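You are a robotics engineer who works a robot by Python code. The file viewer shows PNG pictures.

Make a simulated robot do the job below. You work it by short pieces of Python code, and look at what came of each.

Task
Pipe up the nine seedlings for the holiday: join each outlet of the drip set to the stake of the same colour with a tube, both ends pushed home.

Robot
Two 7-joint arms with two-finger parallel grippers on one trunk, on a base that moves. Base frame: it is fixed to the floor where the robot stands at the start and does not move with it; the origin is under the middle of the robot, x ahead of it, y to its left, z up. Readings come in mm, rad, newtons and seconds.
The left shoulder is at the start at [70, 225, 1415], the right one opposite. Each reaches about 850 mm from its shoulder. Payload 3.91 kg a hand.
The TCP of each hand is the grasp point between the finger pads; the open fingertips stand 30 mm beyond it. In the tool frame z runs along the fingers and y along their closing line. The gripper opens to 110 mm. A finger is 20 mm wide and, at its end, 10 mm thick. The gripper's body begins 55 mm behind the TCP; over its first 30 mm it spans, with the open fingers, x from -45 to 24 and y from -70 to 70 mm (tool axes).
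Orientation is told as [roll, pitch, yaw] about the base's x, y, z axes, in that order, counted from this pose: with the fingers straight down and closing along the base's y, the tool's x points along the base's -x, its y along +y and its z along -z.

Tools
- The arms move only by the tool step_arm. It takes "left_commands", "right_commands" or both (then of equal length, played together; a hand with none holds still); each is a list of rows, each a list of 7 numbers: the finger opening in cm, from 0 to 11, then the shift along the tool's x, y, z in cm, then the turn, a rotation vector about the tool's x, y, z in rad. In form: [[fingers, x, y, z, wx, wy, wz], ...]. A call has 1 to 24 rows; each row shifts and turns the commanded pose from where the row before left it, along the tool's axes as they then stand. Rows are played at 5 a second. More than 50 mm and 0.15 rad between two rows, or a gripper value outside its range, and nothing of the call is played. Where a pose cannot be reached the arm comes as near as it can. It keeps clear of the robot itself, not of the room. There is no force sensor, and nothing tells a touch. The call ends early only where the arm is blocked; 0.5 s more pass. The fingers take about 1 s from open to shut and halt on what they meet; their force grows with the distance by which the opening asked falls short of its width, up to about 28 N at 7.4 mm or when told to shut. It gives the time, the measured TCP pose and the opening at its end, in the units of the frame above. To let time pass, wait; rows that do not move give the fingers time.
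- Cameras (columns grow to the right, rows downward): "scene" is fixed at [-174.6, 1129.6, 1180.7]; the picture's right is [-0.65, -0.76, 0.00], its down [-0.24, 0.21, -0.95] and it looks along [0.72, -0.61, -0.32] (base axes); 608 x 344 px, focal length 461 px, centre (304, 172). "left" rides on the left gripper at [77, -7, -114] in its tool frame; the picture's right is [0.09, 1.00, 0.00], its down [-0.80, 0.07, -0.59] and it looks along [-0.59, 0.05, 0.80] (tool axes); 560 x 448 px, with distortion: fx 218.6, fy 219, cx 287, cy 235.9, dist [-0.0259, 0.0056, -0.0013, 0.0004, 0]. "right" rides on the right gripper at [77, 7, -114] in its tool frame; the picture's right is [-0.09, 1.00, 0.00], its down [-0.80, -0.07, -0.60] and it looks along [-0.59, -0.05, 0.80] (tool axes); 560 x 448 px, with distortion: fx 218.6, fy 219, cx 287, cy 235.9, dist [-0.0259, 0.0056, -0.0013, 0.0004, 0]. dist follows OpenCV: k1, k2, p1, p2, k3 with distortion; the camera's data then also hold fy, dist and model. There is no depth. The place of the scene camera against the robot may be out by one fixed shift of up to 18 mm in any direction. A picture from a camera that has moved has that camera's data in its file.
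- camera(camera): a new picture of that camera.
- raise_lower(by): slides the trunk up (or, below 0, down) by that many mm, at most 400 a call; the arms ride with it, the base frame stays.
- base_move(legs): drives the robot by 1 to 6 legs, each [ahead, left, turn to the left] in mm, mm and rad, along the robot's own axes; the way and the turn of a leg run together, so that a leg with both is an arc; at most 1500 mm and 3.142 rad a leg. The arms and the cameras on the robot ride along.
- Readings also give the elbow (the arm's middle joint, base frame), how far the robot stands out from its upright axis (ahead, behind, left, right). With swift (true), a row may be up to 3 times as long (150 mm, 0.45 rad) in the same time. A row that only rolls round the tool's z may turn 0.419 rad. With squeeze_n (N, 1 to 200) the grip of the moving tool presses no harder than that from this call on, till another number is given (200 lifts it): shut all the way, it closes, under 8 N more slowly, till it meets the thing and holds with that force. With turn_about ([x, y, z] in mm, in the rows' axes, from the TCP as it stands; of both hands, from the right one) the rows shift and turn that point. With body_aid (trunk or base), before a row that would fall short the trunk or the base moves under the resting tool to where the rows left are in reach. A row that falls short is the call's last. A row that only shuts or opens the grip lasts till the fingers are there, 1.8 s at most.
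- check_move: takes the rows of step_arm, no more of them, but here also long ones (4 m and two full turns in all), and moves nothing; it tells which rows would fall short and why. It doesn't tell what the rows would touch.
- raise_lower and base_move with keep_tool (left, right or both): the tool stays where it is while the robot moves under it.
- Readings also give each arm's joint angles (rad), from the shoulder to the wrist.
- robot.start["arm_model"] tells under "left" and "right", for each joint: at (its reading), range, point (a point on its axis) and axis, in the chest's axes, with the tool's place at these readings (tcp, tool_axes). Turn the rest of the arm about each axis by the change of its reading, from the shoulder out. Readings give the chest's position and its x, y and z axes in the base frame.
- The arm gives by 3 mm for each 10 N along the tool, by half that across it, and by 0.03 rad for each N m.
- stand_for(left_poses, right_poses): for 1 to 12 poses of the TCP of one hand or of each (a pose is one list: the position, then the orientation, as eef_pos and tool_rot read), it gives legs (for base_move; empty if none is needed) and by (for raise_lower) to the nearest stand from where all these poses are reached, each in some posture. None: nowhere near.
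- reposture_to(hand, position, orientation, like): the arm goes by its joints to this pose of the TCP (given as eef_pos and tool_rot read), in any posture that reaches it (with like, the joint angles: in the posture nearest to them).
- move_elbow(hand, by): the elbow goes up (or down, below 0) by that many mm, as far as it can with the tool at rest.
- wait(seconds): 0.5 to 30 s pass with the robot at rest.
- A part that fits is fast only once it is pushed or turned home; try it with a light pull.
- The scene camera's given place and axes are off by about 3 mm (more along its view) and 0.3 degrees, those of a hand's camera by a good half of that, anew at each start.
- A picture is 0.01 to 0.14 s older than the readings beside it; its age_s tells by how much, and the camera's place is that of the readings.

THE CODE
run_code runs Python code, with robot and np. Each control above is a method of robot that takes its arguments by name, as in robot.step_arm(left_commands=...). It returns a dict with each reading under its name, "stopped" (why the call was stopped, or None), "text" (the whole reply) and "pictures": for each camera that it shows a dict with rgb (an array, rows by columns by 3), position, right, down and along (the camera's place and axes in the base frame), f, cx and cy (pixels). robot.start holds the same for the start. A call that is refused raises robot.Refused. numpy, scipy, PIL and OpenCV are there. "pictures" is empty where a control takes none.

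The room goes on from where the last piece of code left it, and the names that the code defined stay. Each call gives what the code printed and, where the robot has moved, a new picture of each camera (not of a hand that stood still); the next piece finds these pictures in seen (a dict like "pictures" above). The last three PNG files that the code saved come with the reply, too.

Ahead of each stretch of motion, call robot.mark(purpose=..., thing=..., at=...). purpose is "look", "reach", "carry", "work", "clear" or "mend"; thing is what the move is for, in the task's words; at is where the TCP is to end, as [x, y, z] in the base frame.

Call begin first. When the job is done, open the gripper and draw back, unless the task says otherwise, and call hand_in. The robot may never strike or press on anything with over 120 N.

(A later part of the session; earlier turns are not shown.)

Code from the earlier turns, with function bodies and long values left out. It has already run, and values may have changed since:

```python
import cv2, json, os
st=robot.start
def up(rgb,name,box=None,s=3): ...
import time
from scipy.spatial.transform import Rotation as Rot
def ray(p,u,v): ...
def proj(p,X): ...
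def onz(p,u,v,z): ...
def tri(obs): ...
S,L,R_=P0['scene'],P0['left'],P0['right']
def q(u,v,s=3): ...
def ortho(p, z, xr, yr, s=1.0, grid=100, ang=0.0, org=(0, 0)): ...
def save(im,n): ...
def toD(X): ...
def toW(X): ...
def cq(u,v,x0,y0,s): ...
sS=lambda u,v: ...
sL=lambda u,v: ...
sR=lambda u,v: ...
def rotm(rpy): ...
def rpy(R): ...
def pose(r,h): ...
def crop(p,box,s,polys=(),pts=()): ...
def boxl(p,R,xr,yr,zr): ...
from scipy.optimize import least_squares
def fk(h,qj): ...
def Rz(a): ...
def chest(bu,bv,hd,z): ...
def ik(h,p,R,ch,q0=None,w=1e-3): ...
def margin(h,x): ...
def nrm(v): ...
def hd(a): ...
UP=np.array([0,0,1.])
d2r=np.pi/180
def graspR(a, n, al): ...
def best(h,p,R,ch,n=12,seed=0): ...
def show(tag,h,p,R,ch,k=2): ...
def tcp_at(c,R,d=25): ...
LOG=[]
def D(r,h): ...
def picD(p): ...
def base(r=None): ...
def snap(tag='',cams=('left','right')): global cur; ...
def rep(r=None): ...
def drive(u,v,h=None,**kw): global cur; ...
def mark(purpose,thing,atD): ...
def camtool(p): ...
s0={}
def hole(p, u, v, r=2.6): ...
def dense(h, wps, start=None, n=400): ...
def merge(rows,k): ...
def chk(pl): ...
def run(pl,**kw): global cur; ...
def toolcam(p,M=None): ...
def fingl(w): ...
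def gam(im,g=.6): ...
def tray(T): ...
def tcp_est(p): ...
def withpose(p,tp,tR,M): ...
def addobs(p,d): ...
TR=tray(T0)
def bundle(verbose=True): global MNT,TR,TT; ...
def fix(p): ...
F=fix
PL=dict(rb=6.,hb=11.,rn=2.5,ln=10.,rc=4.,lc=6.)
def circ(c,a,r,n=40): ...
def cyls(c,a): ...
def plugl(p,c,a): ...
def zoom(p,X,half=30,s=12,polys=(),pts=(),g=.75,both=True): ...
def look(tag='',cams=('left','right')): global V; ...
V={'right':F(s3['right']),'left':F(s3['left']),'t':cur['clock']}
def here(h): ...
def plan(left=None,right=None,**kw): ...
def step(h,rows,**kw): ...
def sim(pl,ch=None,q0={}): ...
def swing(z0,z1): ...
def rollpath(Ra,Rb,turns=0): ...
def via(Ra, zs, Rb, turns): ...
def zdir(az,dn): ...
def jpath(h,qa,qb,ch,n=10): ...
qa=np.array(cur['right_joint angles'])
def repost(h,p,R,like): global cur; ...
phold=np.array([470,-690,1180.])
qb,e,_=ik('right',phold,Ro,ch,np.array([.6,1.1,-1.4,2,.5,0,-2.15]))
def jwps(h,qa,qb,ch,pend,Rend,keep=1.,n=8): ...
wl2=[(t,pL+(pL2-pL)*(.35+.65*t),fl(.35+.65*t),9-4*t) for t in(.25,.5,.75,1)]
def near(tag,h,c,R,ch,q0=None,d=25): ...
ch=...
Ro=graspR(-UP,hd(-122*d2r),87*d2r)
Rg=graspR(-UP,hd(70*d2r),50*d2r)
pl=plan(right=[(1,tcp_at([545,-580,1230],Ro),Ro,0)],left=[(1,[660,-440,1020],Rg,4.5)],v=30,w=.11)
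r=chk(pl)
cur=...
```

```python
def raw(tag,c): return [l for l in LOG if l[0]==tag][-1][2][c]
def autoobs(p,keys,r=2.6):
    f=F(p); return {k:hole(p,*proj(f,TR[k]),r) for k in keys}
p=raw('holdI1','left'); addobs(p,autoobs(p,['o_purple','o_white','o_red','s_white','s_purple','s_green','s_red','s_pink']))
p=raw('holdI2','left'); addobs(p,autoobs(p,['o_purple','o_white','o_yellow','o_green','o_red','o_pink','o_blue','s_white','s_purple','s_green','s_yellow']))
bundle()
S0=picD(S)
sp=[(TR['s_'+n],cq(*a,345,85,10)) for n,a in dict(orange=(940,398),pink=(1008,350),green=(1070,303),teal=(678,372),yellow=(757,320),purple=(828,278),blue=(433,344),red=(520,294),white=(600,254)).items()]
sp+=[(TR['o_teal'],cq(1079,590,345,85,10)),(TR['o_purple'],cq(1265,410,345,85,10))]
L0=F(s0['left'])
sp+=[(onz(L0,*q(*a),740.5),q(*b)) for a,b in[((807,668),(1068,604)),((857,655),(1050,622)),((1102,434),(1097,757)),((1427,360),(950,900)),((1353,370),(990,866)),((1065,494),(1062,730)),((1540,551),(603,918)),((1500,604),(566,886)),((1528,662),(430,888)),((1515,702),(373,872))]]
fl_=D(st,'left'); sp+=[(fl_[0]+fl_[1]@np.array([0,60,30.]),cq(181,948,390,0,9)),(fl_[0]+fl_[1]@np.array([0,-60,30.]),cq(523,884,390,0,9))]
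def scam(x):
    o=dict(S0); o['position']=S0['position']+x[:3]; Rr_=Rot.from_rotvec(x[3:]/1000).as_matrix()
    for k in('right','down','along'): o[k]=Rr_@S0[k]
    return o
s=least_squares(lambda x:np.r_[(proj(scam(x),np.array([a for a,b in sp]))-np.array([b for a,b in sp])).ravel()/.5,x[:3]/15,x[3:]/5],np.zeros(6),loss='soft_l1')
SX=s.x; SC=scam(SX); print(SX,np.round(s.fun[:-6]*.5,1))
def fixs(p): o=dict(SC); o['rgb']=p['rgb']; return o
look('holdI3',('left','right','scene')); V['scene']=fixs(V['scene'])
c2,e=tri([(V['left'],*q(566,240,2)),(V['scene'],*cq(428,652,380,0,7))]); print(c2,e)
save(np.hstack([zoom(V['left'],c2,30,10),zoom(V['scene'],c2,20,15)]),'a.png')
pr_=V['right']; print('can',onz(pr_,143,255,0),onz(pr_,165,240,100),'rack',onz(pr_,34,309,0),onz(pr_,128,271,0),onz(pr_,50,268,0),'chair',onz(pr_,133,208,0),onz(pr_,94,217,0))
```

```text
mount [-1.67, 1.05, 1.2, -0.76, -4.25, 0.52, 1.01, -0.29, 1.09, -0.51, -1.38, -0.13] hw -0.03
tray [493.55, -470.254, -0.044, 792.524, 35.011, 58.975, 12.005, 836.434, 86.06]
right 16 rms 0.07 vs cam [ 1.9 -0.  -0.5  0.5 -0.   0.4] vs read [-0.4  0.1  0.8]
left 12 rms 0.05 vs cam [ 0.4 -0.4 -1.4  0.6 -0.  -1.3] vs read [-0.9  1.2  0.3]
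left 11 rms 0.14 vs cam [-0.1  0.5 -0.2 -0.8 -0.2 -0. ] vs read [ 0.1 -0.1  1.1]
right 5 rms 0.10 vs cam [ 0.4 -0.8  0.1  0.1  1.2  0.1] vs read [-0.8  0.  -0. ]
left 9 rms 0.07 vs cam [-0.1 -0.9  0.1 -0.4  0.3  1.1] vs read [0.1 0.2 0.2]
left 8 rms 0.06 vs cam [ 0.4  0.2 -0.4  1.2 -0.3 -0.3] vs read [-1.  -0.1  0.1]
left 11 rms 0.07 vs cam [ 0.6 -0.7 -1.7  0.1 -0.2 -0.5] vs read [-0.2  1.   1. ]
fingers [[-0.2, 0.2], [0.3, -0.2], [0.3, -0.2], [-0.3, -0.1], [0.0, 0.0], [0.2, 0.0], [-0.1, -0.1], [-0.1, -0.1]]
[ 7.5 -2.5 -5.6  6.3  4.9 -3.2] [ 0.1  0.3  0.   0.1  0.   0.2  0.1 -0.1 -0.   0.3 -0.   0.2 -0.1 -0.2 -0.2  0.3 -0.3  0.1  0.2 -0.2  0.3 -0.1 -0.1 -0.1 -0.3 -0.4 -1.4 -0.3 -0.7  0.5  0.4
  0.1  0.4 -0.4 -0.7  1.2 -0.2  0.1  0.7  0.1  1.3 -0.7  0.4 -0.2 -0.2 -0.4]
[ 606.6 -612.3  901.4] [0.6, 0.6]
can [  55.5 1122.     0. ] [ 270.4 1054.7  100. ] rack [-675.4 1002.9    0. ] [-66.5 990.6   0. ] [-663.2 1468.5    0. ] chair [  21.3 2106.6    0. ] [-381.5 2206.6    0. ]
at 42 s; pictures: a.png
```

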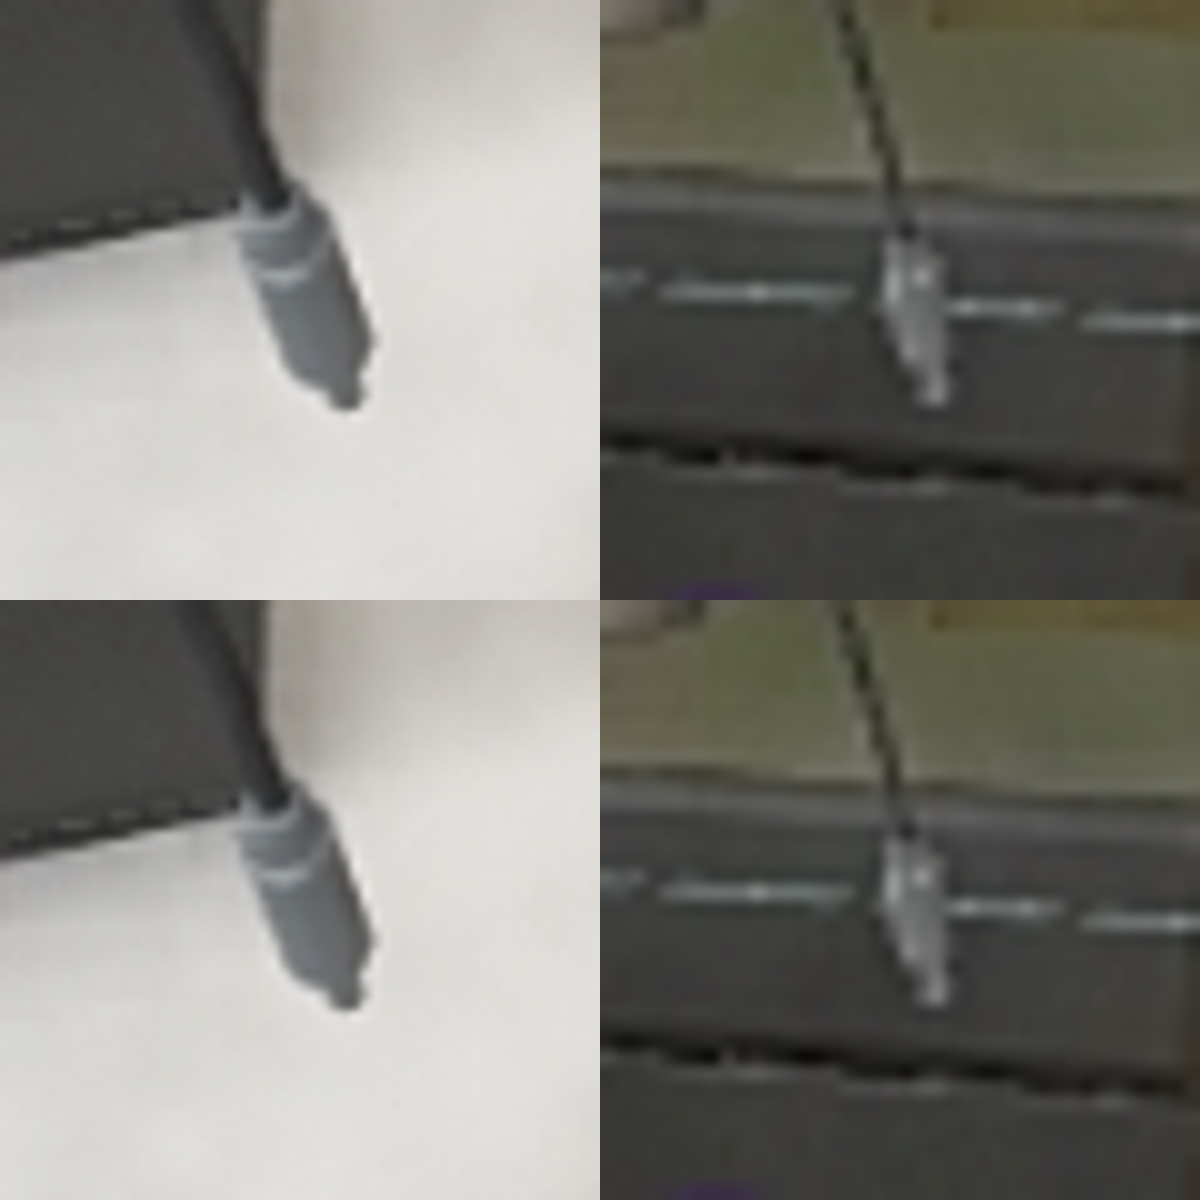

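```python
from scipy.ndimage import map_coordinates
def hull(uv): return cv2.convexHull(np.asarray(uv,np.float32).reshape(-1,1,2))
def inside(H,pts,m=0.): return np.array([cv2.pointPolygonTest(H,(float(a),float(b)),True)>-m for a,b in pts],bool)
def handhulls(p,tp,tR,w):
    o=[]
    for s in(-1,1):
        for y1,z0,z1 in((10,0,30),(16,-60,0)):
            X=np.array([[x,s*(w/2+y),z] for x in(-9.6,9.6) for y in(0,y1) for z in(z0,z1)])@tR.T+tp
            uv=proj(p,X)
            if uv.min()>-5000: o.append(hull(uv))
    return o
def frame(a):
    a=nrm(a); e=nrm(np.cross(a,[.3,.5,.81])); return np.stack([e,np.cross(a,e),a],1)
def contour(p,c,a,occ=(),inner=True):
    a=nrm(a); cy=cyls(c,a); Hs=[hull(proj(p,np.vstack([circ(A,a,r),circ(B,a,r)]))) for A,B,r in cy]
    A=c-a*(PL['hb']+PL['lc']); Ht=hull(proj(p,np.vstack([circ(A,a,2.6),circ(A-a*20,a,3.5)])))
    X=[];Tn=[]
    for i,(A,B,r) in enumerate(cy):
        d=A-p['position']; dp=d-(d@a)*a; s=nrm(np.cross(a,d)); t=nrm(dp); k=r/np.linalg.norm(dp); xs=[];ts=[]
        for sg in(-1,1):
            for f in np.linspace(.08,.92,max(3,int(np.linalg.norm(B-A)/1.3))): xs.append(A+(B-A)*f+r*(sg*s*np.sqrt(1-k*k)-t*k)); ts.append(a)
        for E,sg in((A,-1),(B,1)):
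            facing=((E-p['position'])@a)*sg<0
            for th in np.linspace(-1.35,1.35,int(r*2.2)+3):
                rd=np.cos(th)*t*(1 if facing else -1)+np.sin(th)*s; xs.append(E+r*rd); ts.append(np.cross(a,rd))
        xs=np.array(xs);ts=np.array(ts);uv=proj(p,xs); keep=np.ones(len(xs),bool)
        for j,H in enumerate(Hs+[Ht]):
            if j!=i: keep&=~inside(H,uv,.5)
        for H in occ: keep&=~inside(H,uv,1.2)
        X.append(xs[keep]);Tn.append(ts[keep]); 
        cen=proj(p,(A+B)/2); t2=proj(p,xs[keep]+ts[keep]*.1)-uv[keep]; n2=np.stack([t2[:,1],-t2[:,0]],1); n2/=np.linalg.norm(n2,axis=1)[:,None]+1e-12
        n2*=np.sign(((uv[keep]-cen)*n2).sum(1))[:,None]; Tn[-1]=n2
    return np.vstack(X),np.vstack(Tn)
def edges(p,uv,n2,rng):
    img=np.sqrt(p['rgb'].astype(float))*16; ss=np.arange(-rng-.6,rng+.61,.1)
    P=uv[:,None]+n2[:,None]*ss[None,:,None]
    x0,y0=np.maximum(np.floor(P.reshape(-1,2).min(0)).astype(int)-4,0); x1,y1=np.ceil(P.reshape(-1,2).max(0)).astype(int)+5
    sub=img[y0:y1,x0:x1]
    I=np.stack([map_coordinates(sub[...,k],[P[...,1]-y0,P[...,0]-x0],order=3,mode='nearest') for k in range(3)],-1)
    G=np.linalg.norm(I[:,12:]-I[:,:-12],axis=2); s=ss[6:-6]
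    k=np.argmax(G*np.exp(-(s/(rng*1.3))**2/2),1); 
    for i in range(len(k)):
        while 0<k[i]<len(s)-1 and max(G[i,k[i]-1],G[i,k[i]+1])>G[i,k[i]]: k[i]+=1 if G[i,k[i]+1]>G[i,k[i]-1] else -1
    g=G[np.arange(len(k)),k]; ok=(k>0)&(k<len(s)-1)
    return s[k],np.clip((g-8)/35,0,1)*ok
def fitplug(views,c,a,sc=5.,sa=.2,occs=None,prior=None,rngs=(2.5,2,1.5,1.2,1,1),quiet=False):
    c0=np.array(c,float);a0=nrm(a);B=frame(a0); x=np.zeros(5+len(views)); occs=occs or [()]*len(views)
    def ps(x): Rr_=Rot.from_rotvec(B[:,:2]@x[3:5]/20).as_matrix(); return c0+x[:3],Rr_
    for rng in rngs:
        c,Rr_=ps(x); data=[]
        for p,oc in zip(views,occs):
            X,n2=contour(p,c,Rr_@a0,oc)
            if len(X)<4: data.append(None); continue
            uv=proj(p,X); s,w=edges(p,uv,n2,rng); ppm=p['f']/np.linalg.norm(c-p['position'])
            data.append(((X-c)@Rr_,uv+n2*s[:,None],n2,w*np.sqrt(min(1,ppm/1.5))))
        def f(x):
            c,Rr_=ps(x); r=[x[:3]/sc,x[3:5]/20/sa,x[5:]/.12]
            if prior: r.append(prior(c,Rr_@a0))
            for i,(p,d) in enumerate(zip(views,data)):
                if d is not None: r.append((((proj(p,d[0]@Rr_.T+c)-d[1])*d[2]).sum(1)+x[5+i])*d[3]/.4)
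            return np.concatenate(r)
        s=least_squares(f,x,loss='soft_l1',f_scale=1.); x=s.x
    c,Rr_=ps(x); sd=np.sqrt(np.diag(np.linalg.inv(s.jac.T@s.jac)))
    if not quiet: print('plug',c,np.array2string(Rr_@a0,precision=3),'sd',np.round(sd[:3],2).tolist(),np.round(sd[3:5]/20,3).tolist(),'bias',np.round(x[5:],2).tolist(),'n',[0 if d is None else round(float((d[3]>.2).sum())) for d in data],'rms %.2f'%np.sqrt((s.fun**2).mean()))
    return c,Rr_@a0
def showplug(views,c,a,name='a.png',extra=(),size=560,mm=28):
    ims=[]
    for p in views:
        ppm=np.linalg.norm(proj(p,c+np.array(p['right']))-proj(p,c)); h=max(10,int(mm*ppm)); s=max(2,size//(2*h))
        im=zoom(p,c,h,s,plugl(p,c,a)+list(extra)); ims.append(cv2.resize(im,(size,2*size),interpolation=cv2.INTER_AREA if im.shape[1]>size else cv2.INTER_CUBIC))
    save(np.hstack(ims),name)
def ck(p,u,v,X,half,s):   # pixel of a zoom() picture -> pixel of the camera
    a,b=proj(p,X); return (p,)+cq(u,v,int(a)-half,int(b)-half,s)
t1,_=tri([ck(V['left'],346,400,c2,30,10),ck(V['scene'],333,403,c2,20,15)]); t2,_=tri([ck(V['left'],272,203,c2,30,10),ck(V['scene'],306,237,c2,20,15)])
print(t1,t2,np.linalg.norm(t1-t2))
a2=nrm(t1-t2); c2,a2=fitplug([V['left'],V['scene']],t2+a2*17,a2); showplug([V['left'],V['scene']],c2,a2)
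```

```text
[ 600.7 -611.8  881.2] [ 612.  -612.6  920.2] 40.53834255416101
plug [ 606.7 -612.5  902.9] [-0.309  0.028 -0.951] sd [0.29, 0.86, 0.91] [0.03, 0.013] bias [0.08, 0.15] n [60, 65] rms 0.31
at 42 s; pictures: a.png
```

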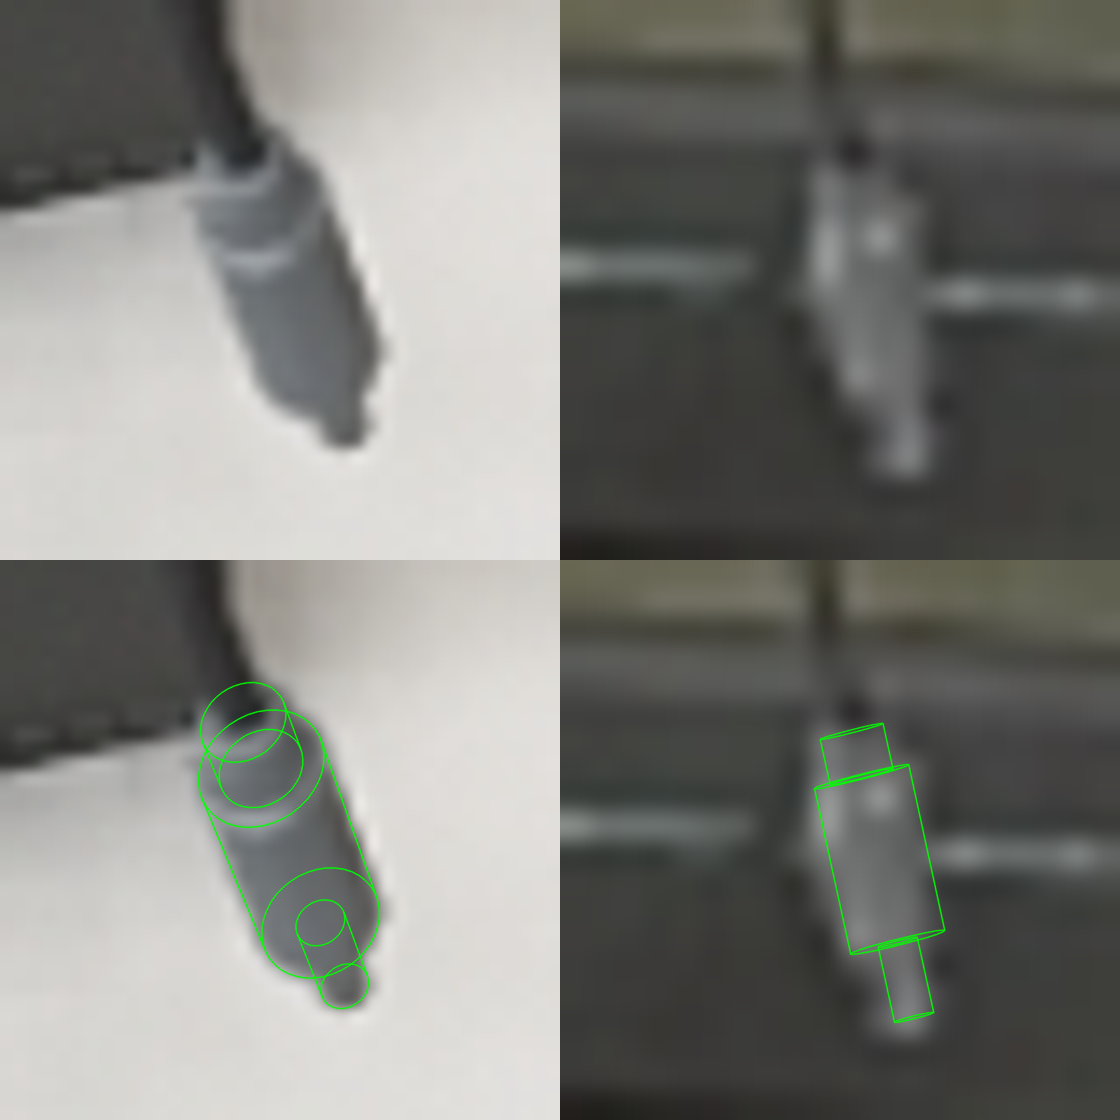

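```python
def inhand(al,ac=None,off=-.8):
    a=np.array([-np.sin(al),0,np.cos(al)]); b=np.array([np.cos(al),0,np.sin(al)]); k=np.array([-9.6,0,30])
    return a*(a@k+(2.5 if ac is None else ac)-11)+b*(b@k+off),a
cL,aL=inhand(50*d2r); print(cL,aL)
Rg=graspR(a2,hd(80*d2r),50*d2r); g2=c2-Rg@cL
mark('reach','free plug of the tube',g2)
Vprev=dict(V)
pl=plan(left=[(1,g2-Rg[:,2]*45,Rg,4)],v=30,w=.11); r=chk(pl)
if 'every row' in r['text']:
    run(pl); rep(); look('preg2',('left','right','scene')); V['scene']=fixs(V['scene'])
    vs=[V['left'],Vprev['left'],V['scene']]
    c2,a2=fitplug(vs,c2,a2,occs=[handhulls(V['left'],V['left']['tp'],V['left']['tR'],40),(),()]); showplug(vs,c2,a2)
```

```text
[-3.6  0.  23.9] [-0.8  0.   0.6]
rows 7 | every row is in reach
TEXT ["left joints allow a turn about the tool's z of: [1.745, -5.76]"]
left [ 629.3 -566.2  945.6] z [-0.32 -0.73 -0.6 ] w 41.0 q [1.15, 0.391, -1.325, 0.897, -1.018, 0.518, -2.328] el [ 493.9 -187.7 1186.1]
right [ 532.4 -600.5 1104.9] z [ 0.53  0.84 -0.06] w 11.4 q [0.876, 0.965, -1.169, 1.758, -0.255, 0.611, -2.121] el [  94.4 -871.7 1184.9]
base [61.056, -365.845, -0.381] chest z 1297.5 stopped None t 43.9
plug [ 607.8 -609.1  907.3] [-0.309 -0.003 -0.951] sd [0.25, 0.32, 0.59] [0.017, 0.007] bias [0.07, 0.05, 0.03] n [50, 60, 43] rms 0.34
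at 45 s; pictures: scene, left, a.png
```

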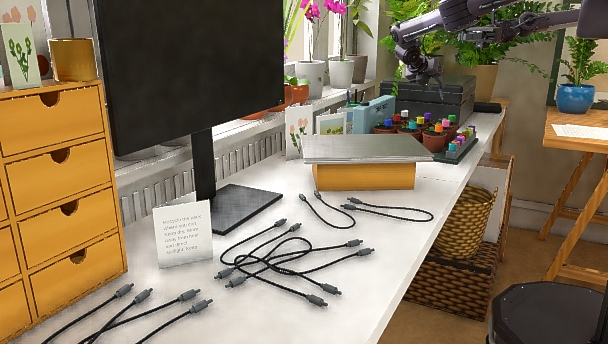

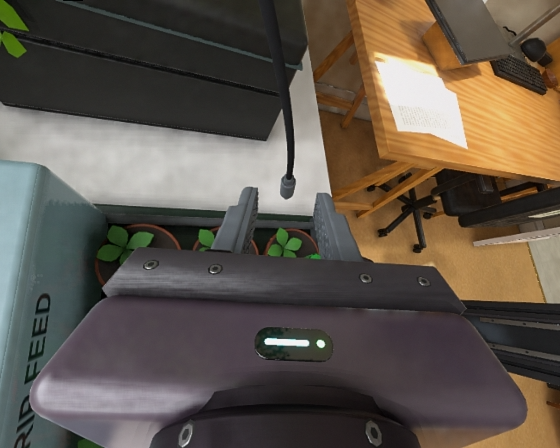

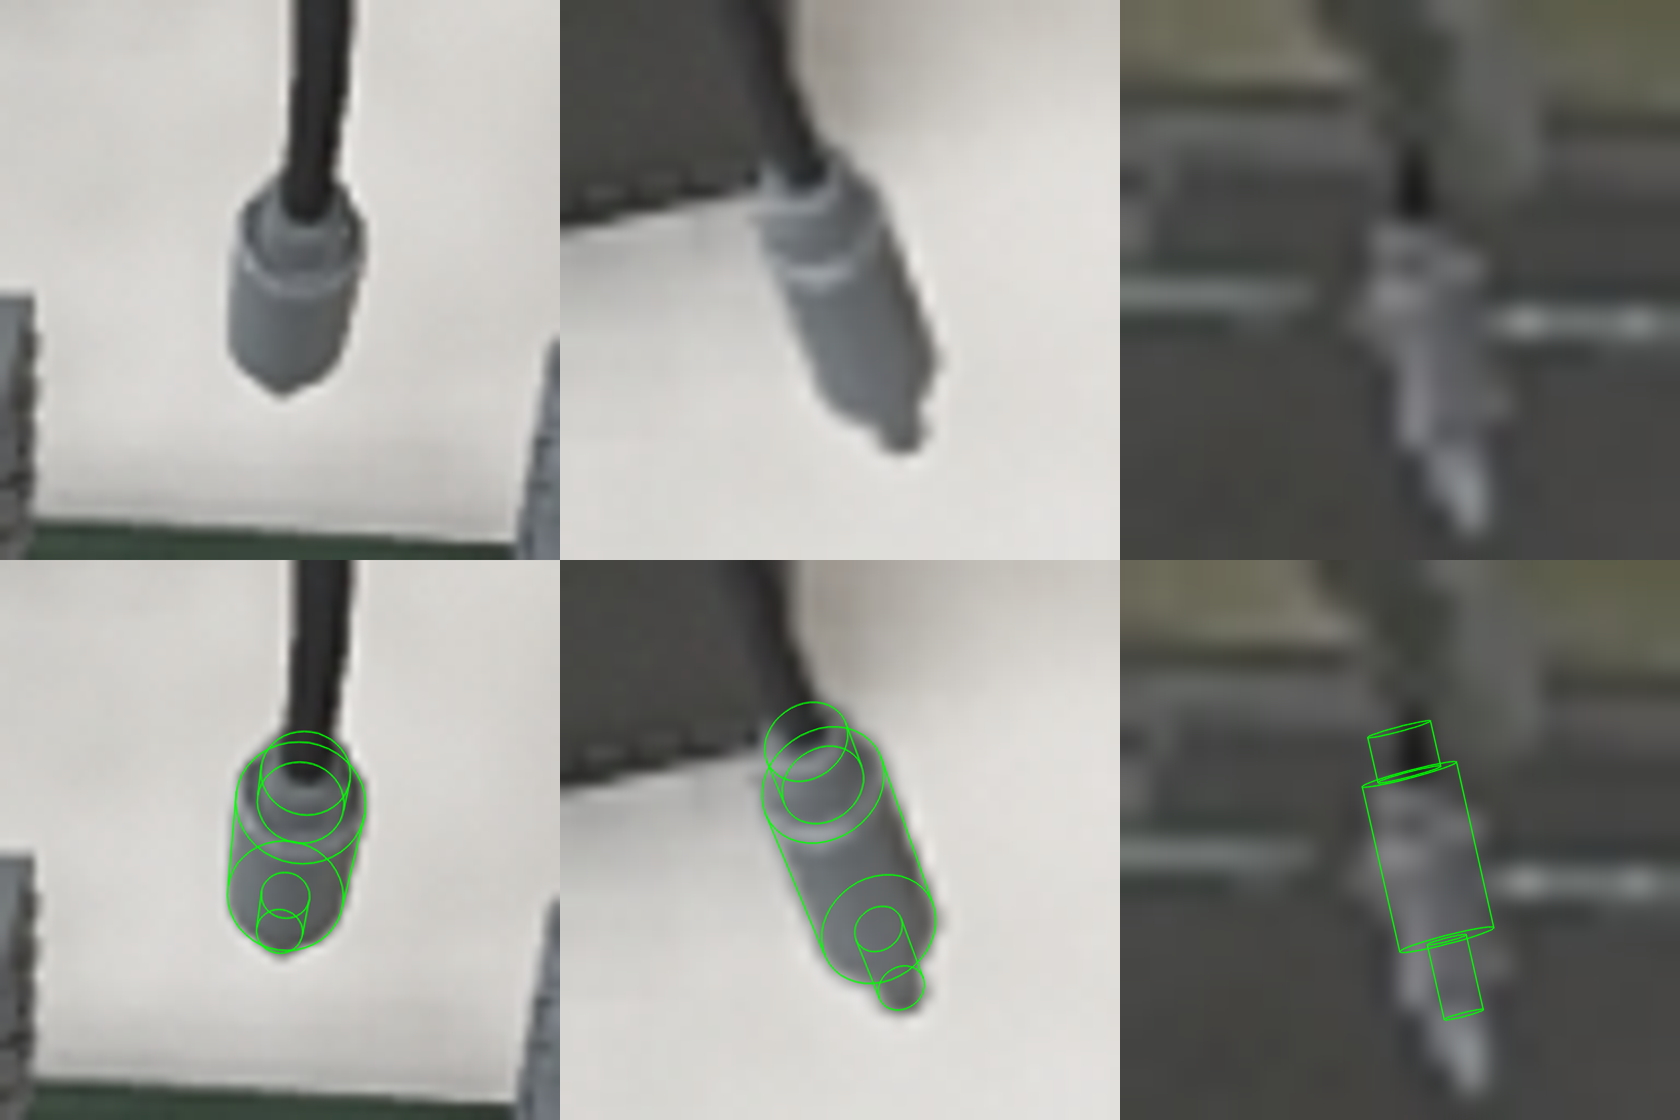

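```python
def L3(tag=''):
    look(tag,('left','right','scene')); V['scene']=fixs(V['scene']); return V
def hh(p,h=None):
    h=h or p['cam']; return handhulls(p,V[h]['tp'],V[h]['tR'],V[h]['w'])
c2=c2+[-1,-2,-7]
for i in range(3):
    L3('preg2b'); vs=[V['left'],V['scene']]
    c2,a2=fitplug(vs,c2,a2,occs=[hh(V['left']),()]); time.sleep(.7)
showplug(vs,c2,a2)
```

```text
plug [ 604.6 -611.2  899.6] [-0.31   0.01  -0.951] sd [0.46, 0.51, 0.99] [0.026, 0.01] bias [0.25, 0.07] n [50, 50] rms 0.40
plug [ 603.9 -611.4  897.9] [-0.309 -0.006 -0.951] sd [0.45, 0.5, 0.98] [0.027, 0.01] bias [0.28, 0.17] n [50, 52] rms 0.41
plug [ 603.9 -611.2  897.8] [-0.308  0.011 -0.951] sd [0.45, 0.51, 0.99] [0.027, 0.011] bias [0.24, 0.17] n [50, 54] rms 0.38
at 53 s; pictures: a.png
```

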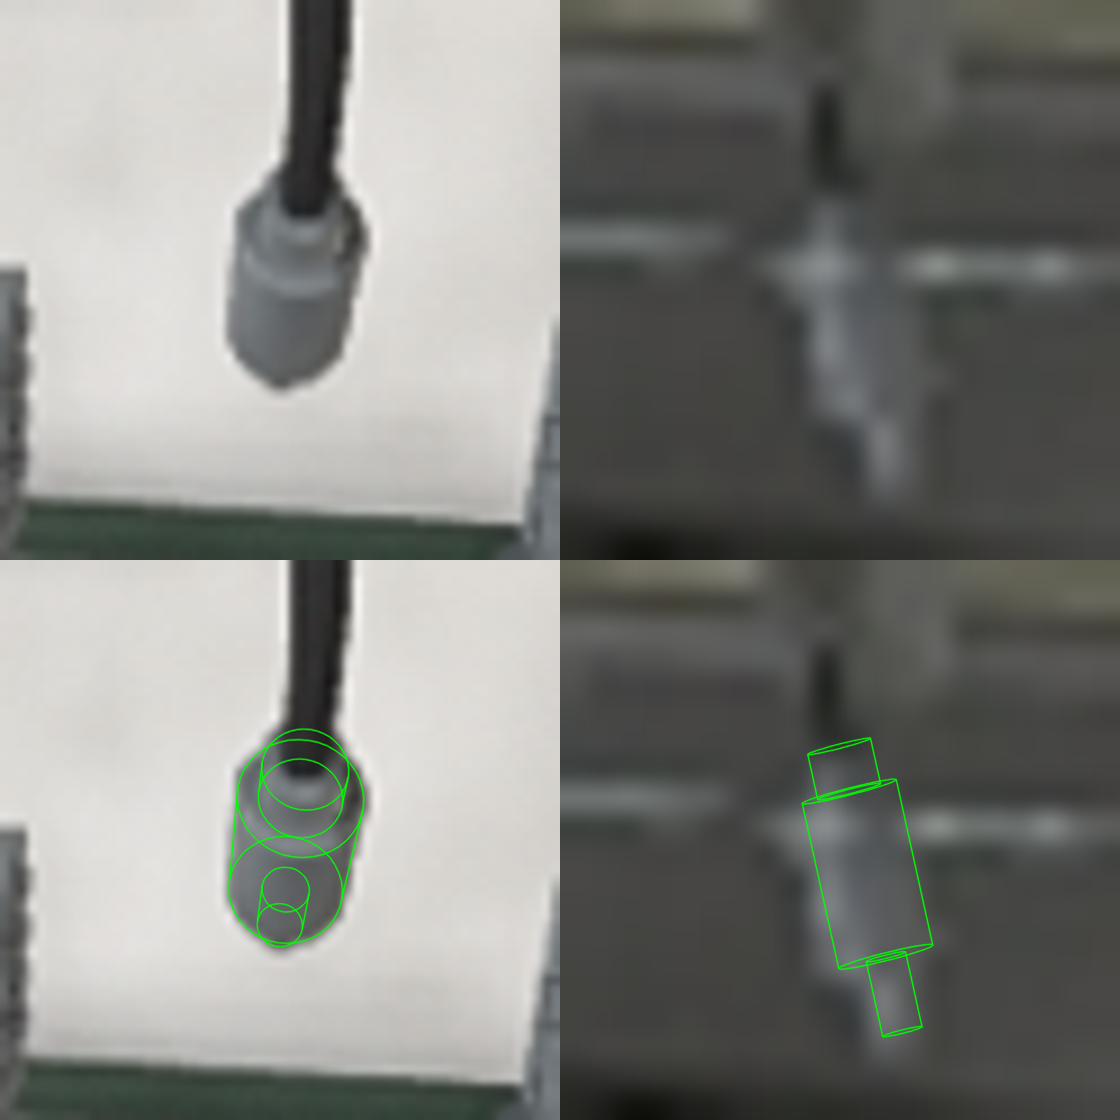

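```python
c2=c2+[0,0,-.8]
Rg=graspR(a2,hd(80*d2r),50*d2r); g2=c2-Rg@cL
pl=plan(left=[(1,g2,Rg,2.6)],v=18); run(pl); rep()
L3('atg2'); vs=[V['left'],V['scene']]
c2b,a2b=fitplug(vs[:1],c2,a2,sc=1.5,sa=.05,occs=[hh(V['left'])]); showplug(vs,c2b,a2b)
p=V['left']; print('in tool',p['tR'].T@(c2b-p['tp']),np.round(p['tR'].T@a2b,3).tolist(),'want',cL)
```

```text
TEXT ["left joints allow a turn about the tool's z of: [1.745, -6.109]"]
left [ 611.2 -595.   913.4] z [-0.32 -0.75 -0.58] w 25.7 q [1.101, 0.304, -1.349, 0.819, -0.934, 0.518, -2.346] el [ 483.6 -209.6 1168.1]
right [ 532.4 -600.7 1105. ] z [ 0.53  0.85 -0.06] w 11.4 q [0.876, 0.965, -1.169, 1.758, -0.257, 0.611, -2.121] el [  94.4 -871.7 1184.9]
base [61.056, -365.845, -0.381] chest z 1297.5 stopped None t 59.5
plug [ 603.7 -610.9  898. ] [-0.326  0.014 -0.945] sd [0.66, 0.58, 1.48] [0.014, 0.007] bias [0.16] n [56] rms 0.33
in tool [-2.8  0.5 24.2] [-0.767, 0.023, 0.641] want [-3.6  0.  23.9]
at 60 s; pictures: scene, left, a.png
```

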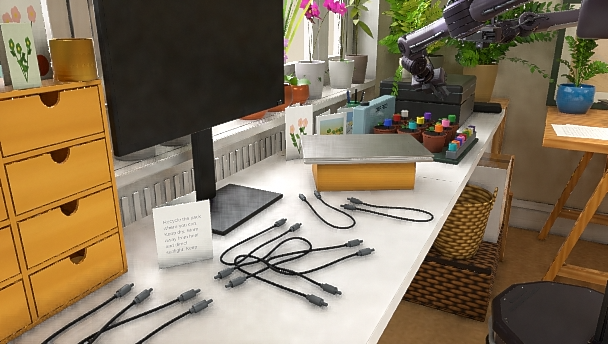

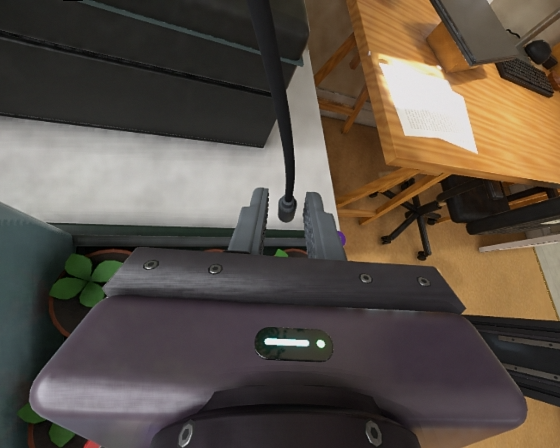

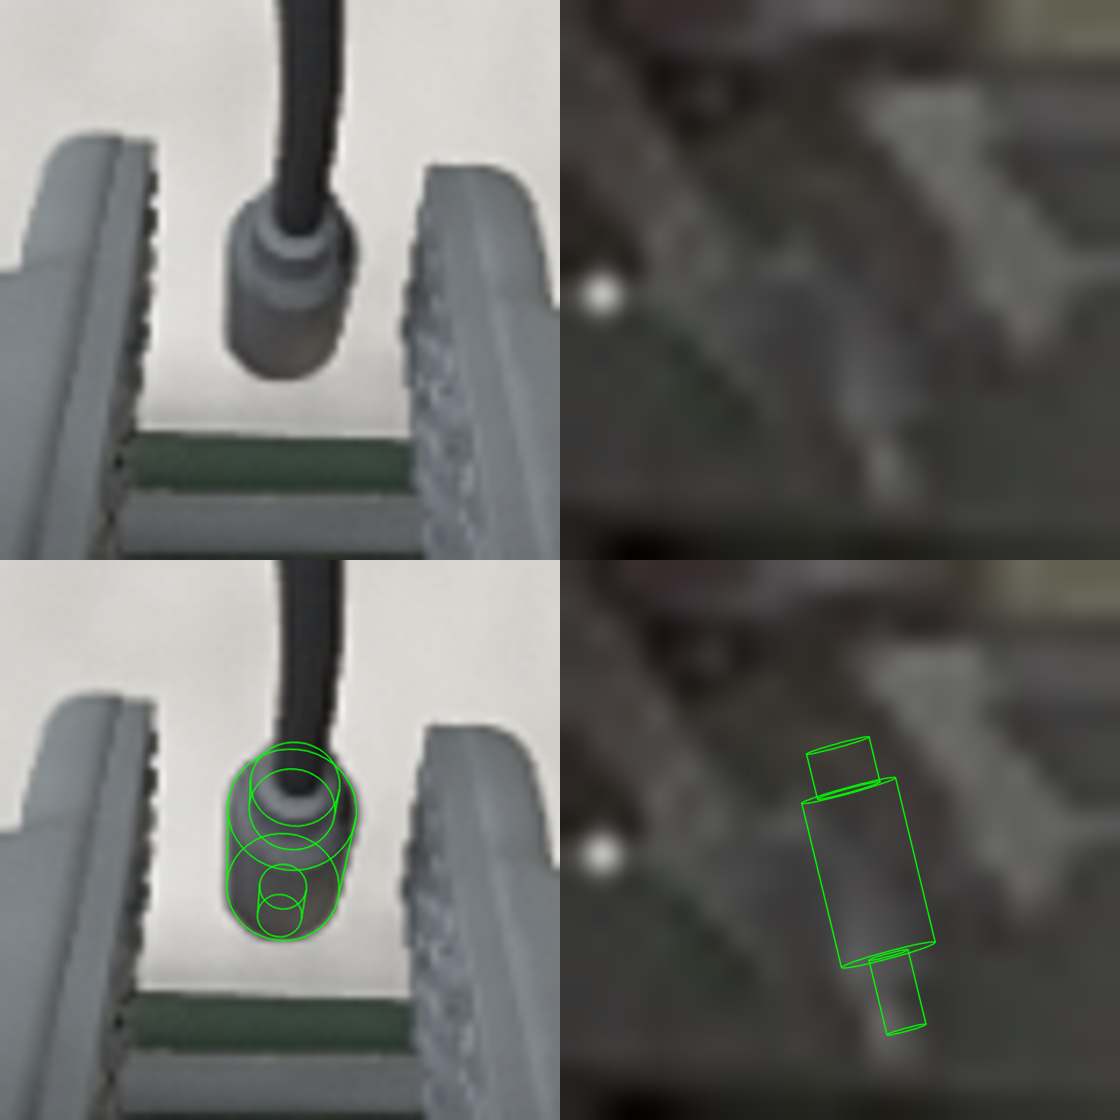

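```python
step('left',[[0,0,0,0,0,0,0]]); print(cur['left_gripper_width'])
IH={'left':(np.array([-3.3,0,24.5]),aL),'right':(np.array([-2.3,0,25.5]),np.array([-np.sin(87*d2r),0,np.cos(87*d2r)]))}
def holdR(h,nd,a=-UP):
    # hand orientation that points the held plug's nozzle along a, with the hand on side nd
    c,at=IH[h]; at=nrm(at); nt=nrm(np.array([0,0,-1.])+at*at[2]); A=np.stack([at,nt,np.cross(at,nt)],1)
    a=nrm(a); n=hd(nd*d2r); n=nrm(n-(n@a)*a); return np.stack([a,n,np.cross(a,n)],1)@A.T
def over(h,key,gap,nd,off=(0,0)):
    # pose with the nozzle tip gap mm above the socket's top
    R=holdR(h,nd); c=TR[key]+np.array([off[0],off[1],gap+PL['hb']+PL['ln']]); return c-R@IH[h][0],R
pS,RS=over('left','s_purple',14,90); pO,RO=over('right','o_purple',45,-125)
mark('carry','tube to the purple stake',pS)
pl=plan(left=[(.5,pS+[-5,-15,25],None,0),(1,pS,RS,0)],right=[(1,pO,RO,0)],v=30,w=.1); r=chk(pl)
if 'every row' in r['text']:
    run(pl); rep(); L3('over1')
    up(V['left']['rgb'],'a.png',(140,60,520,280),4); up(V['right']['rgb'],'b.png',(140,60,520,280),4); up(V['scene']['rgb'],'c.png',(380,0,580,160),7)
```

```text
TEXT ["left joints allow a turn about the tool's z of: [1.745, -6.109]"]
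11.7
rows 11 | every row is in reach
TEXT ["left joints allow a turn about the tool's z of: [1.396, -6.283]", "right joints allow a turn about the tool's z of: [6.283, -1.571]"]
left [ 636.4 -532.8  889.7] z [ 0.   -0.77 -0.64] w 11.7 q [0.892, 0.607, -1.225, 1.258, -0.674, 0.134, -2.388] el [ 459.2 -111.9 1140. ]
right [ 474.7 -631.6  862.4] z [ 0.57  0.82 -0.05] w 11.4 q [0.581, 0.77, -1.354, 1.236, -0.033, 0.932, -2.447] el [  93.2 -828.4 1110.6]
base [61.056, -365.845, -0.381] chest z 1297.1 stopped None t 68.1
at 68 s; pictures: scene, right, left, a.png, b.png, c.png
```

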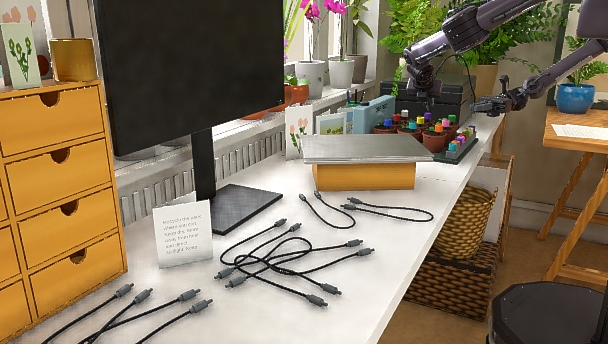

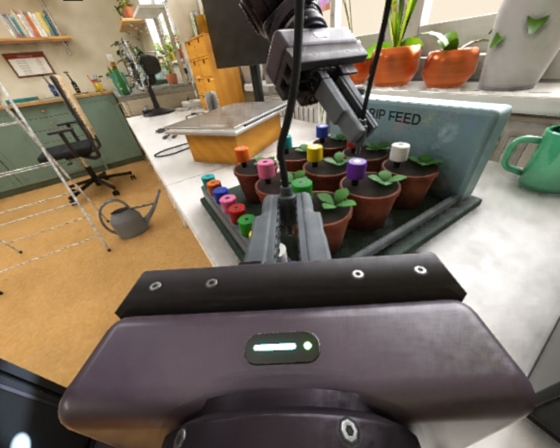

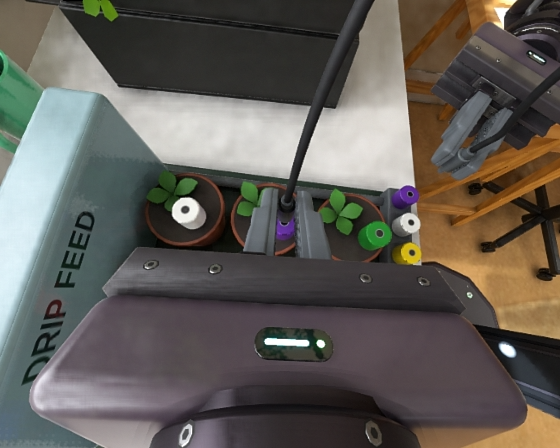

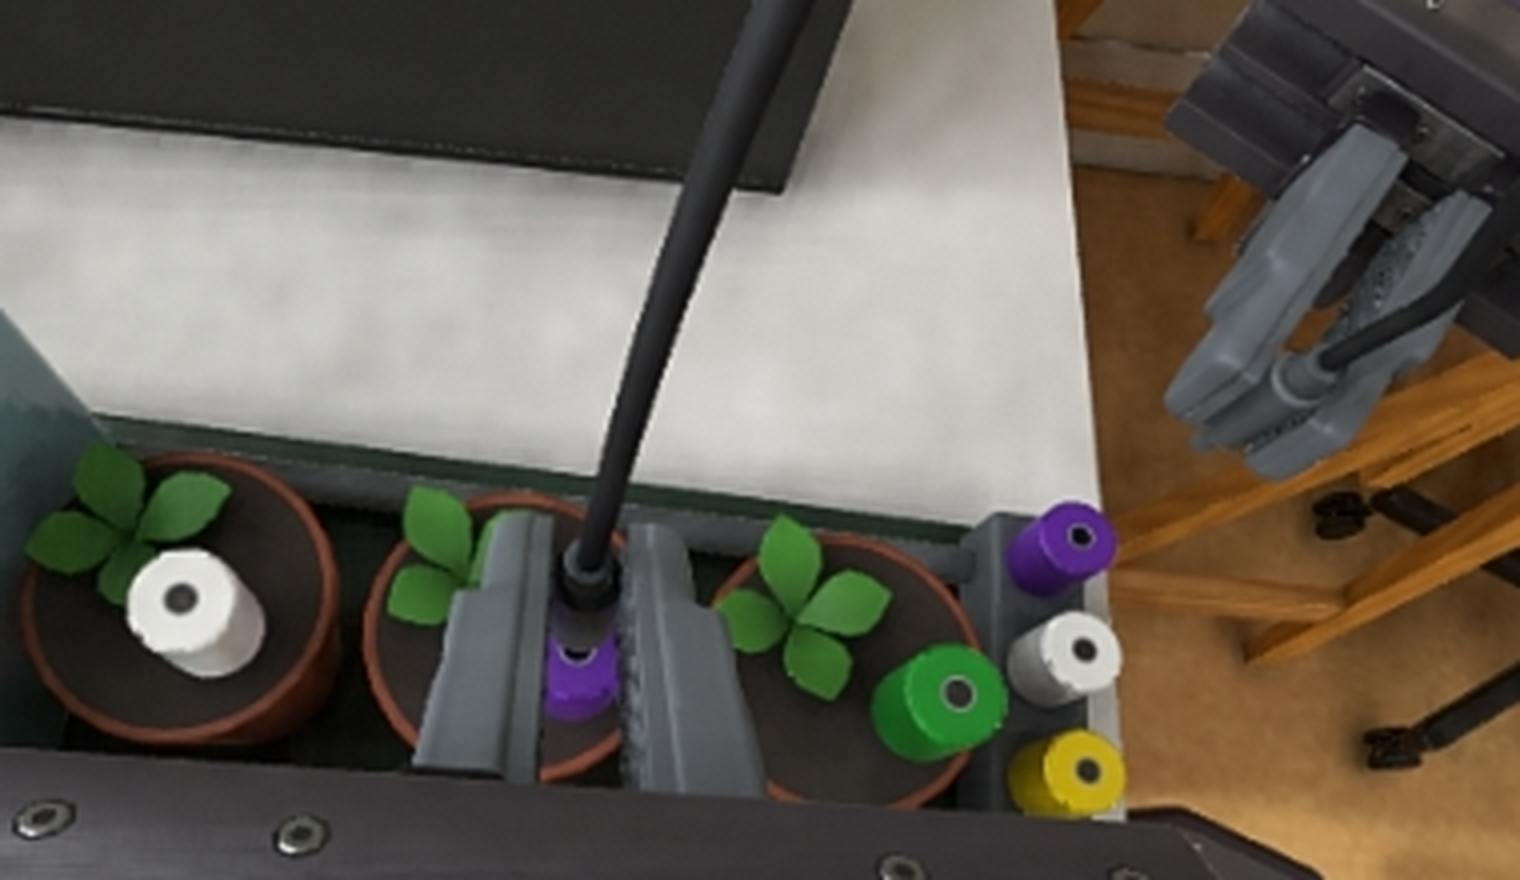

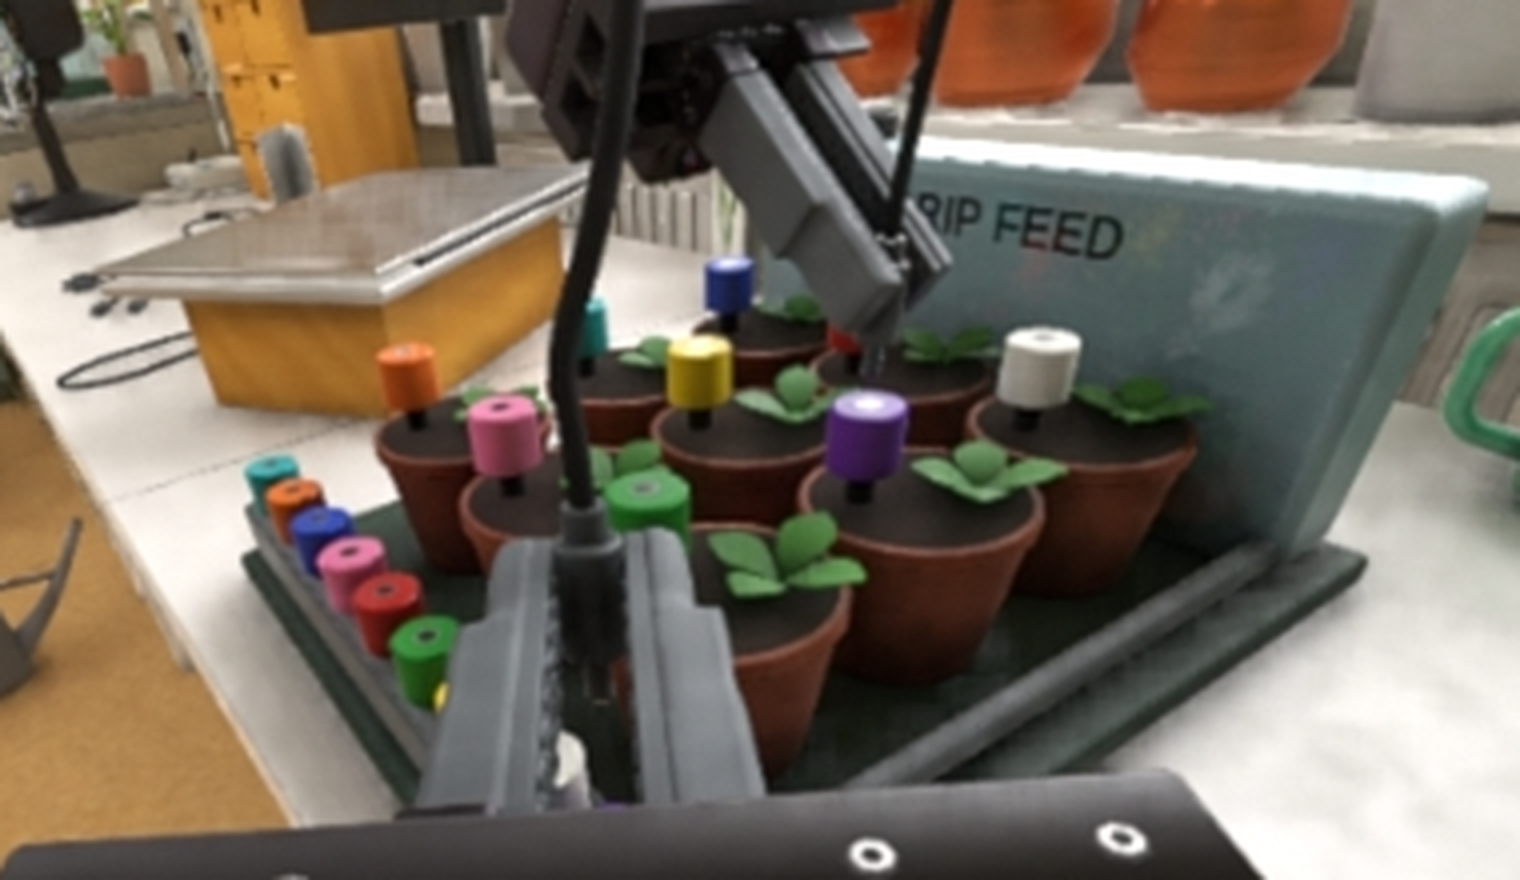

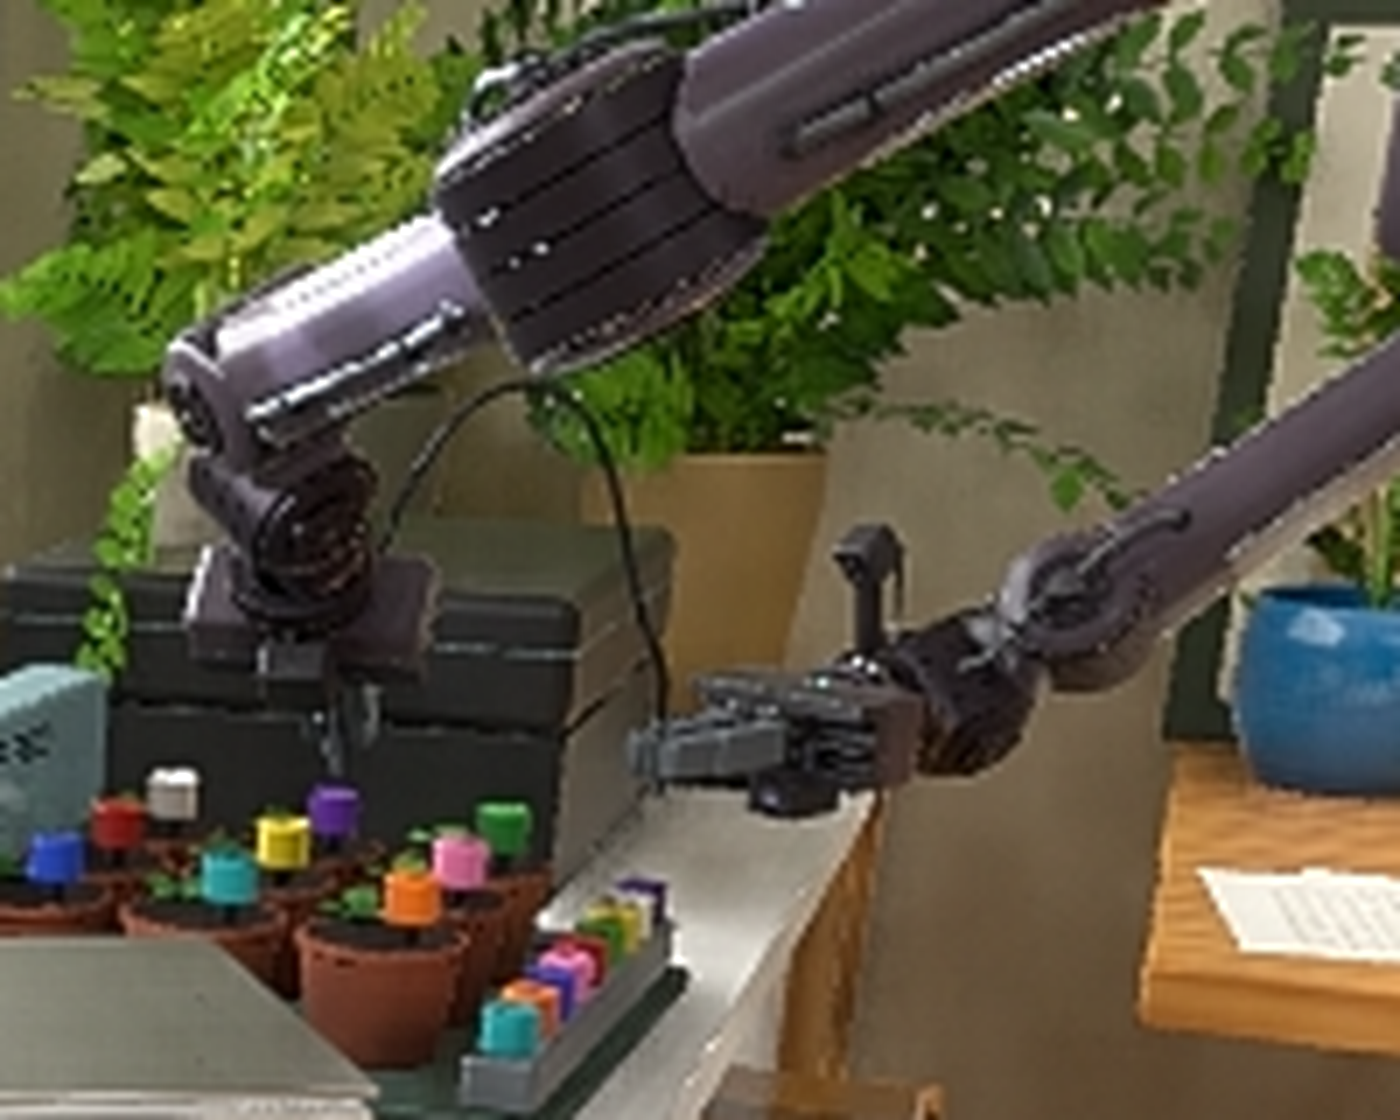

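```python
SK=dict(r=12.,h=22.,rh=3.)
def sockl(p,key):
    T=TR[key]; s=nrm(np.cross(UP,T-p['position'])); B=T-UP*SK['h']; r=SK['r']
    return [circ(T,UP,r),circ(T,UP,SK['rh']),circ(B,UP,r)]+[np.array([T+k*s*r,B+k*s*r]) for k in(-1,1)]
def plugW(h): c,a=IH[h]; return V[h]['tp']+V[h]['tR']@c,V[h]['tR']@a
def over_im(p,box,s,name):
    pl=sum([sockl(p,k) for k in TR],[])
    for h in IH: pl+=plugl(p,*plugW(h))
    pp=dict(p); pp['rgb']=gam(p['rgb'],.75); save(crop(pp,box,s,pl),name)
over_im(V['left'],(160,140,480,280),5,'a.png'); over_im(V['right'],(190,110,420,260),7,'b.png')
```

```text
at 68 s; pictures: a.png, b.png
```

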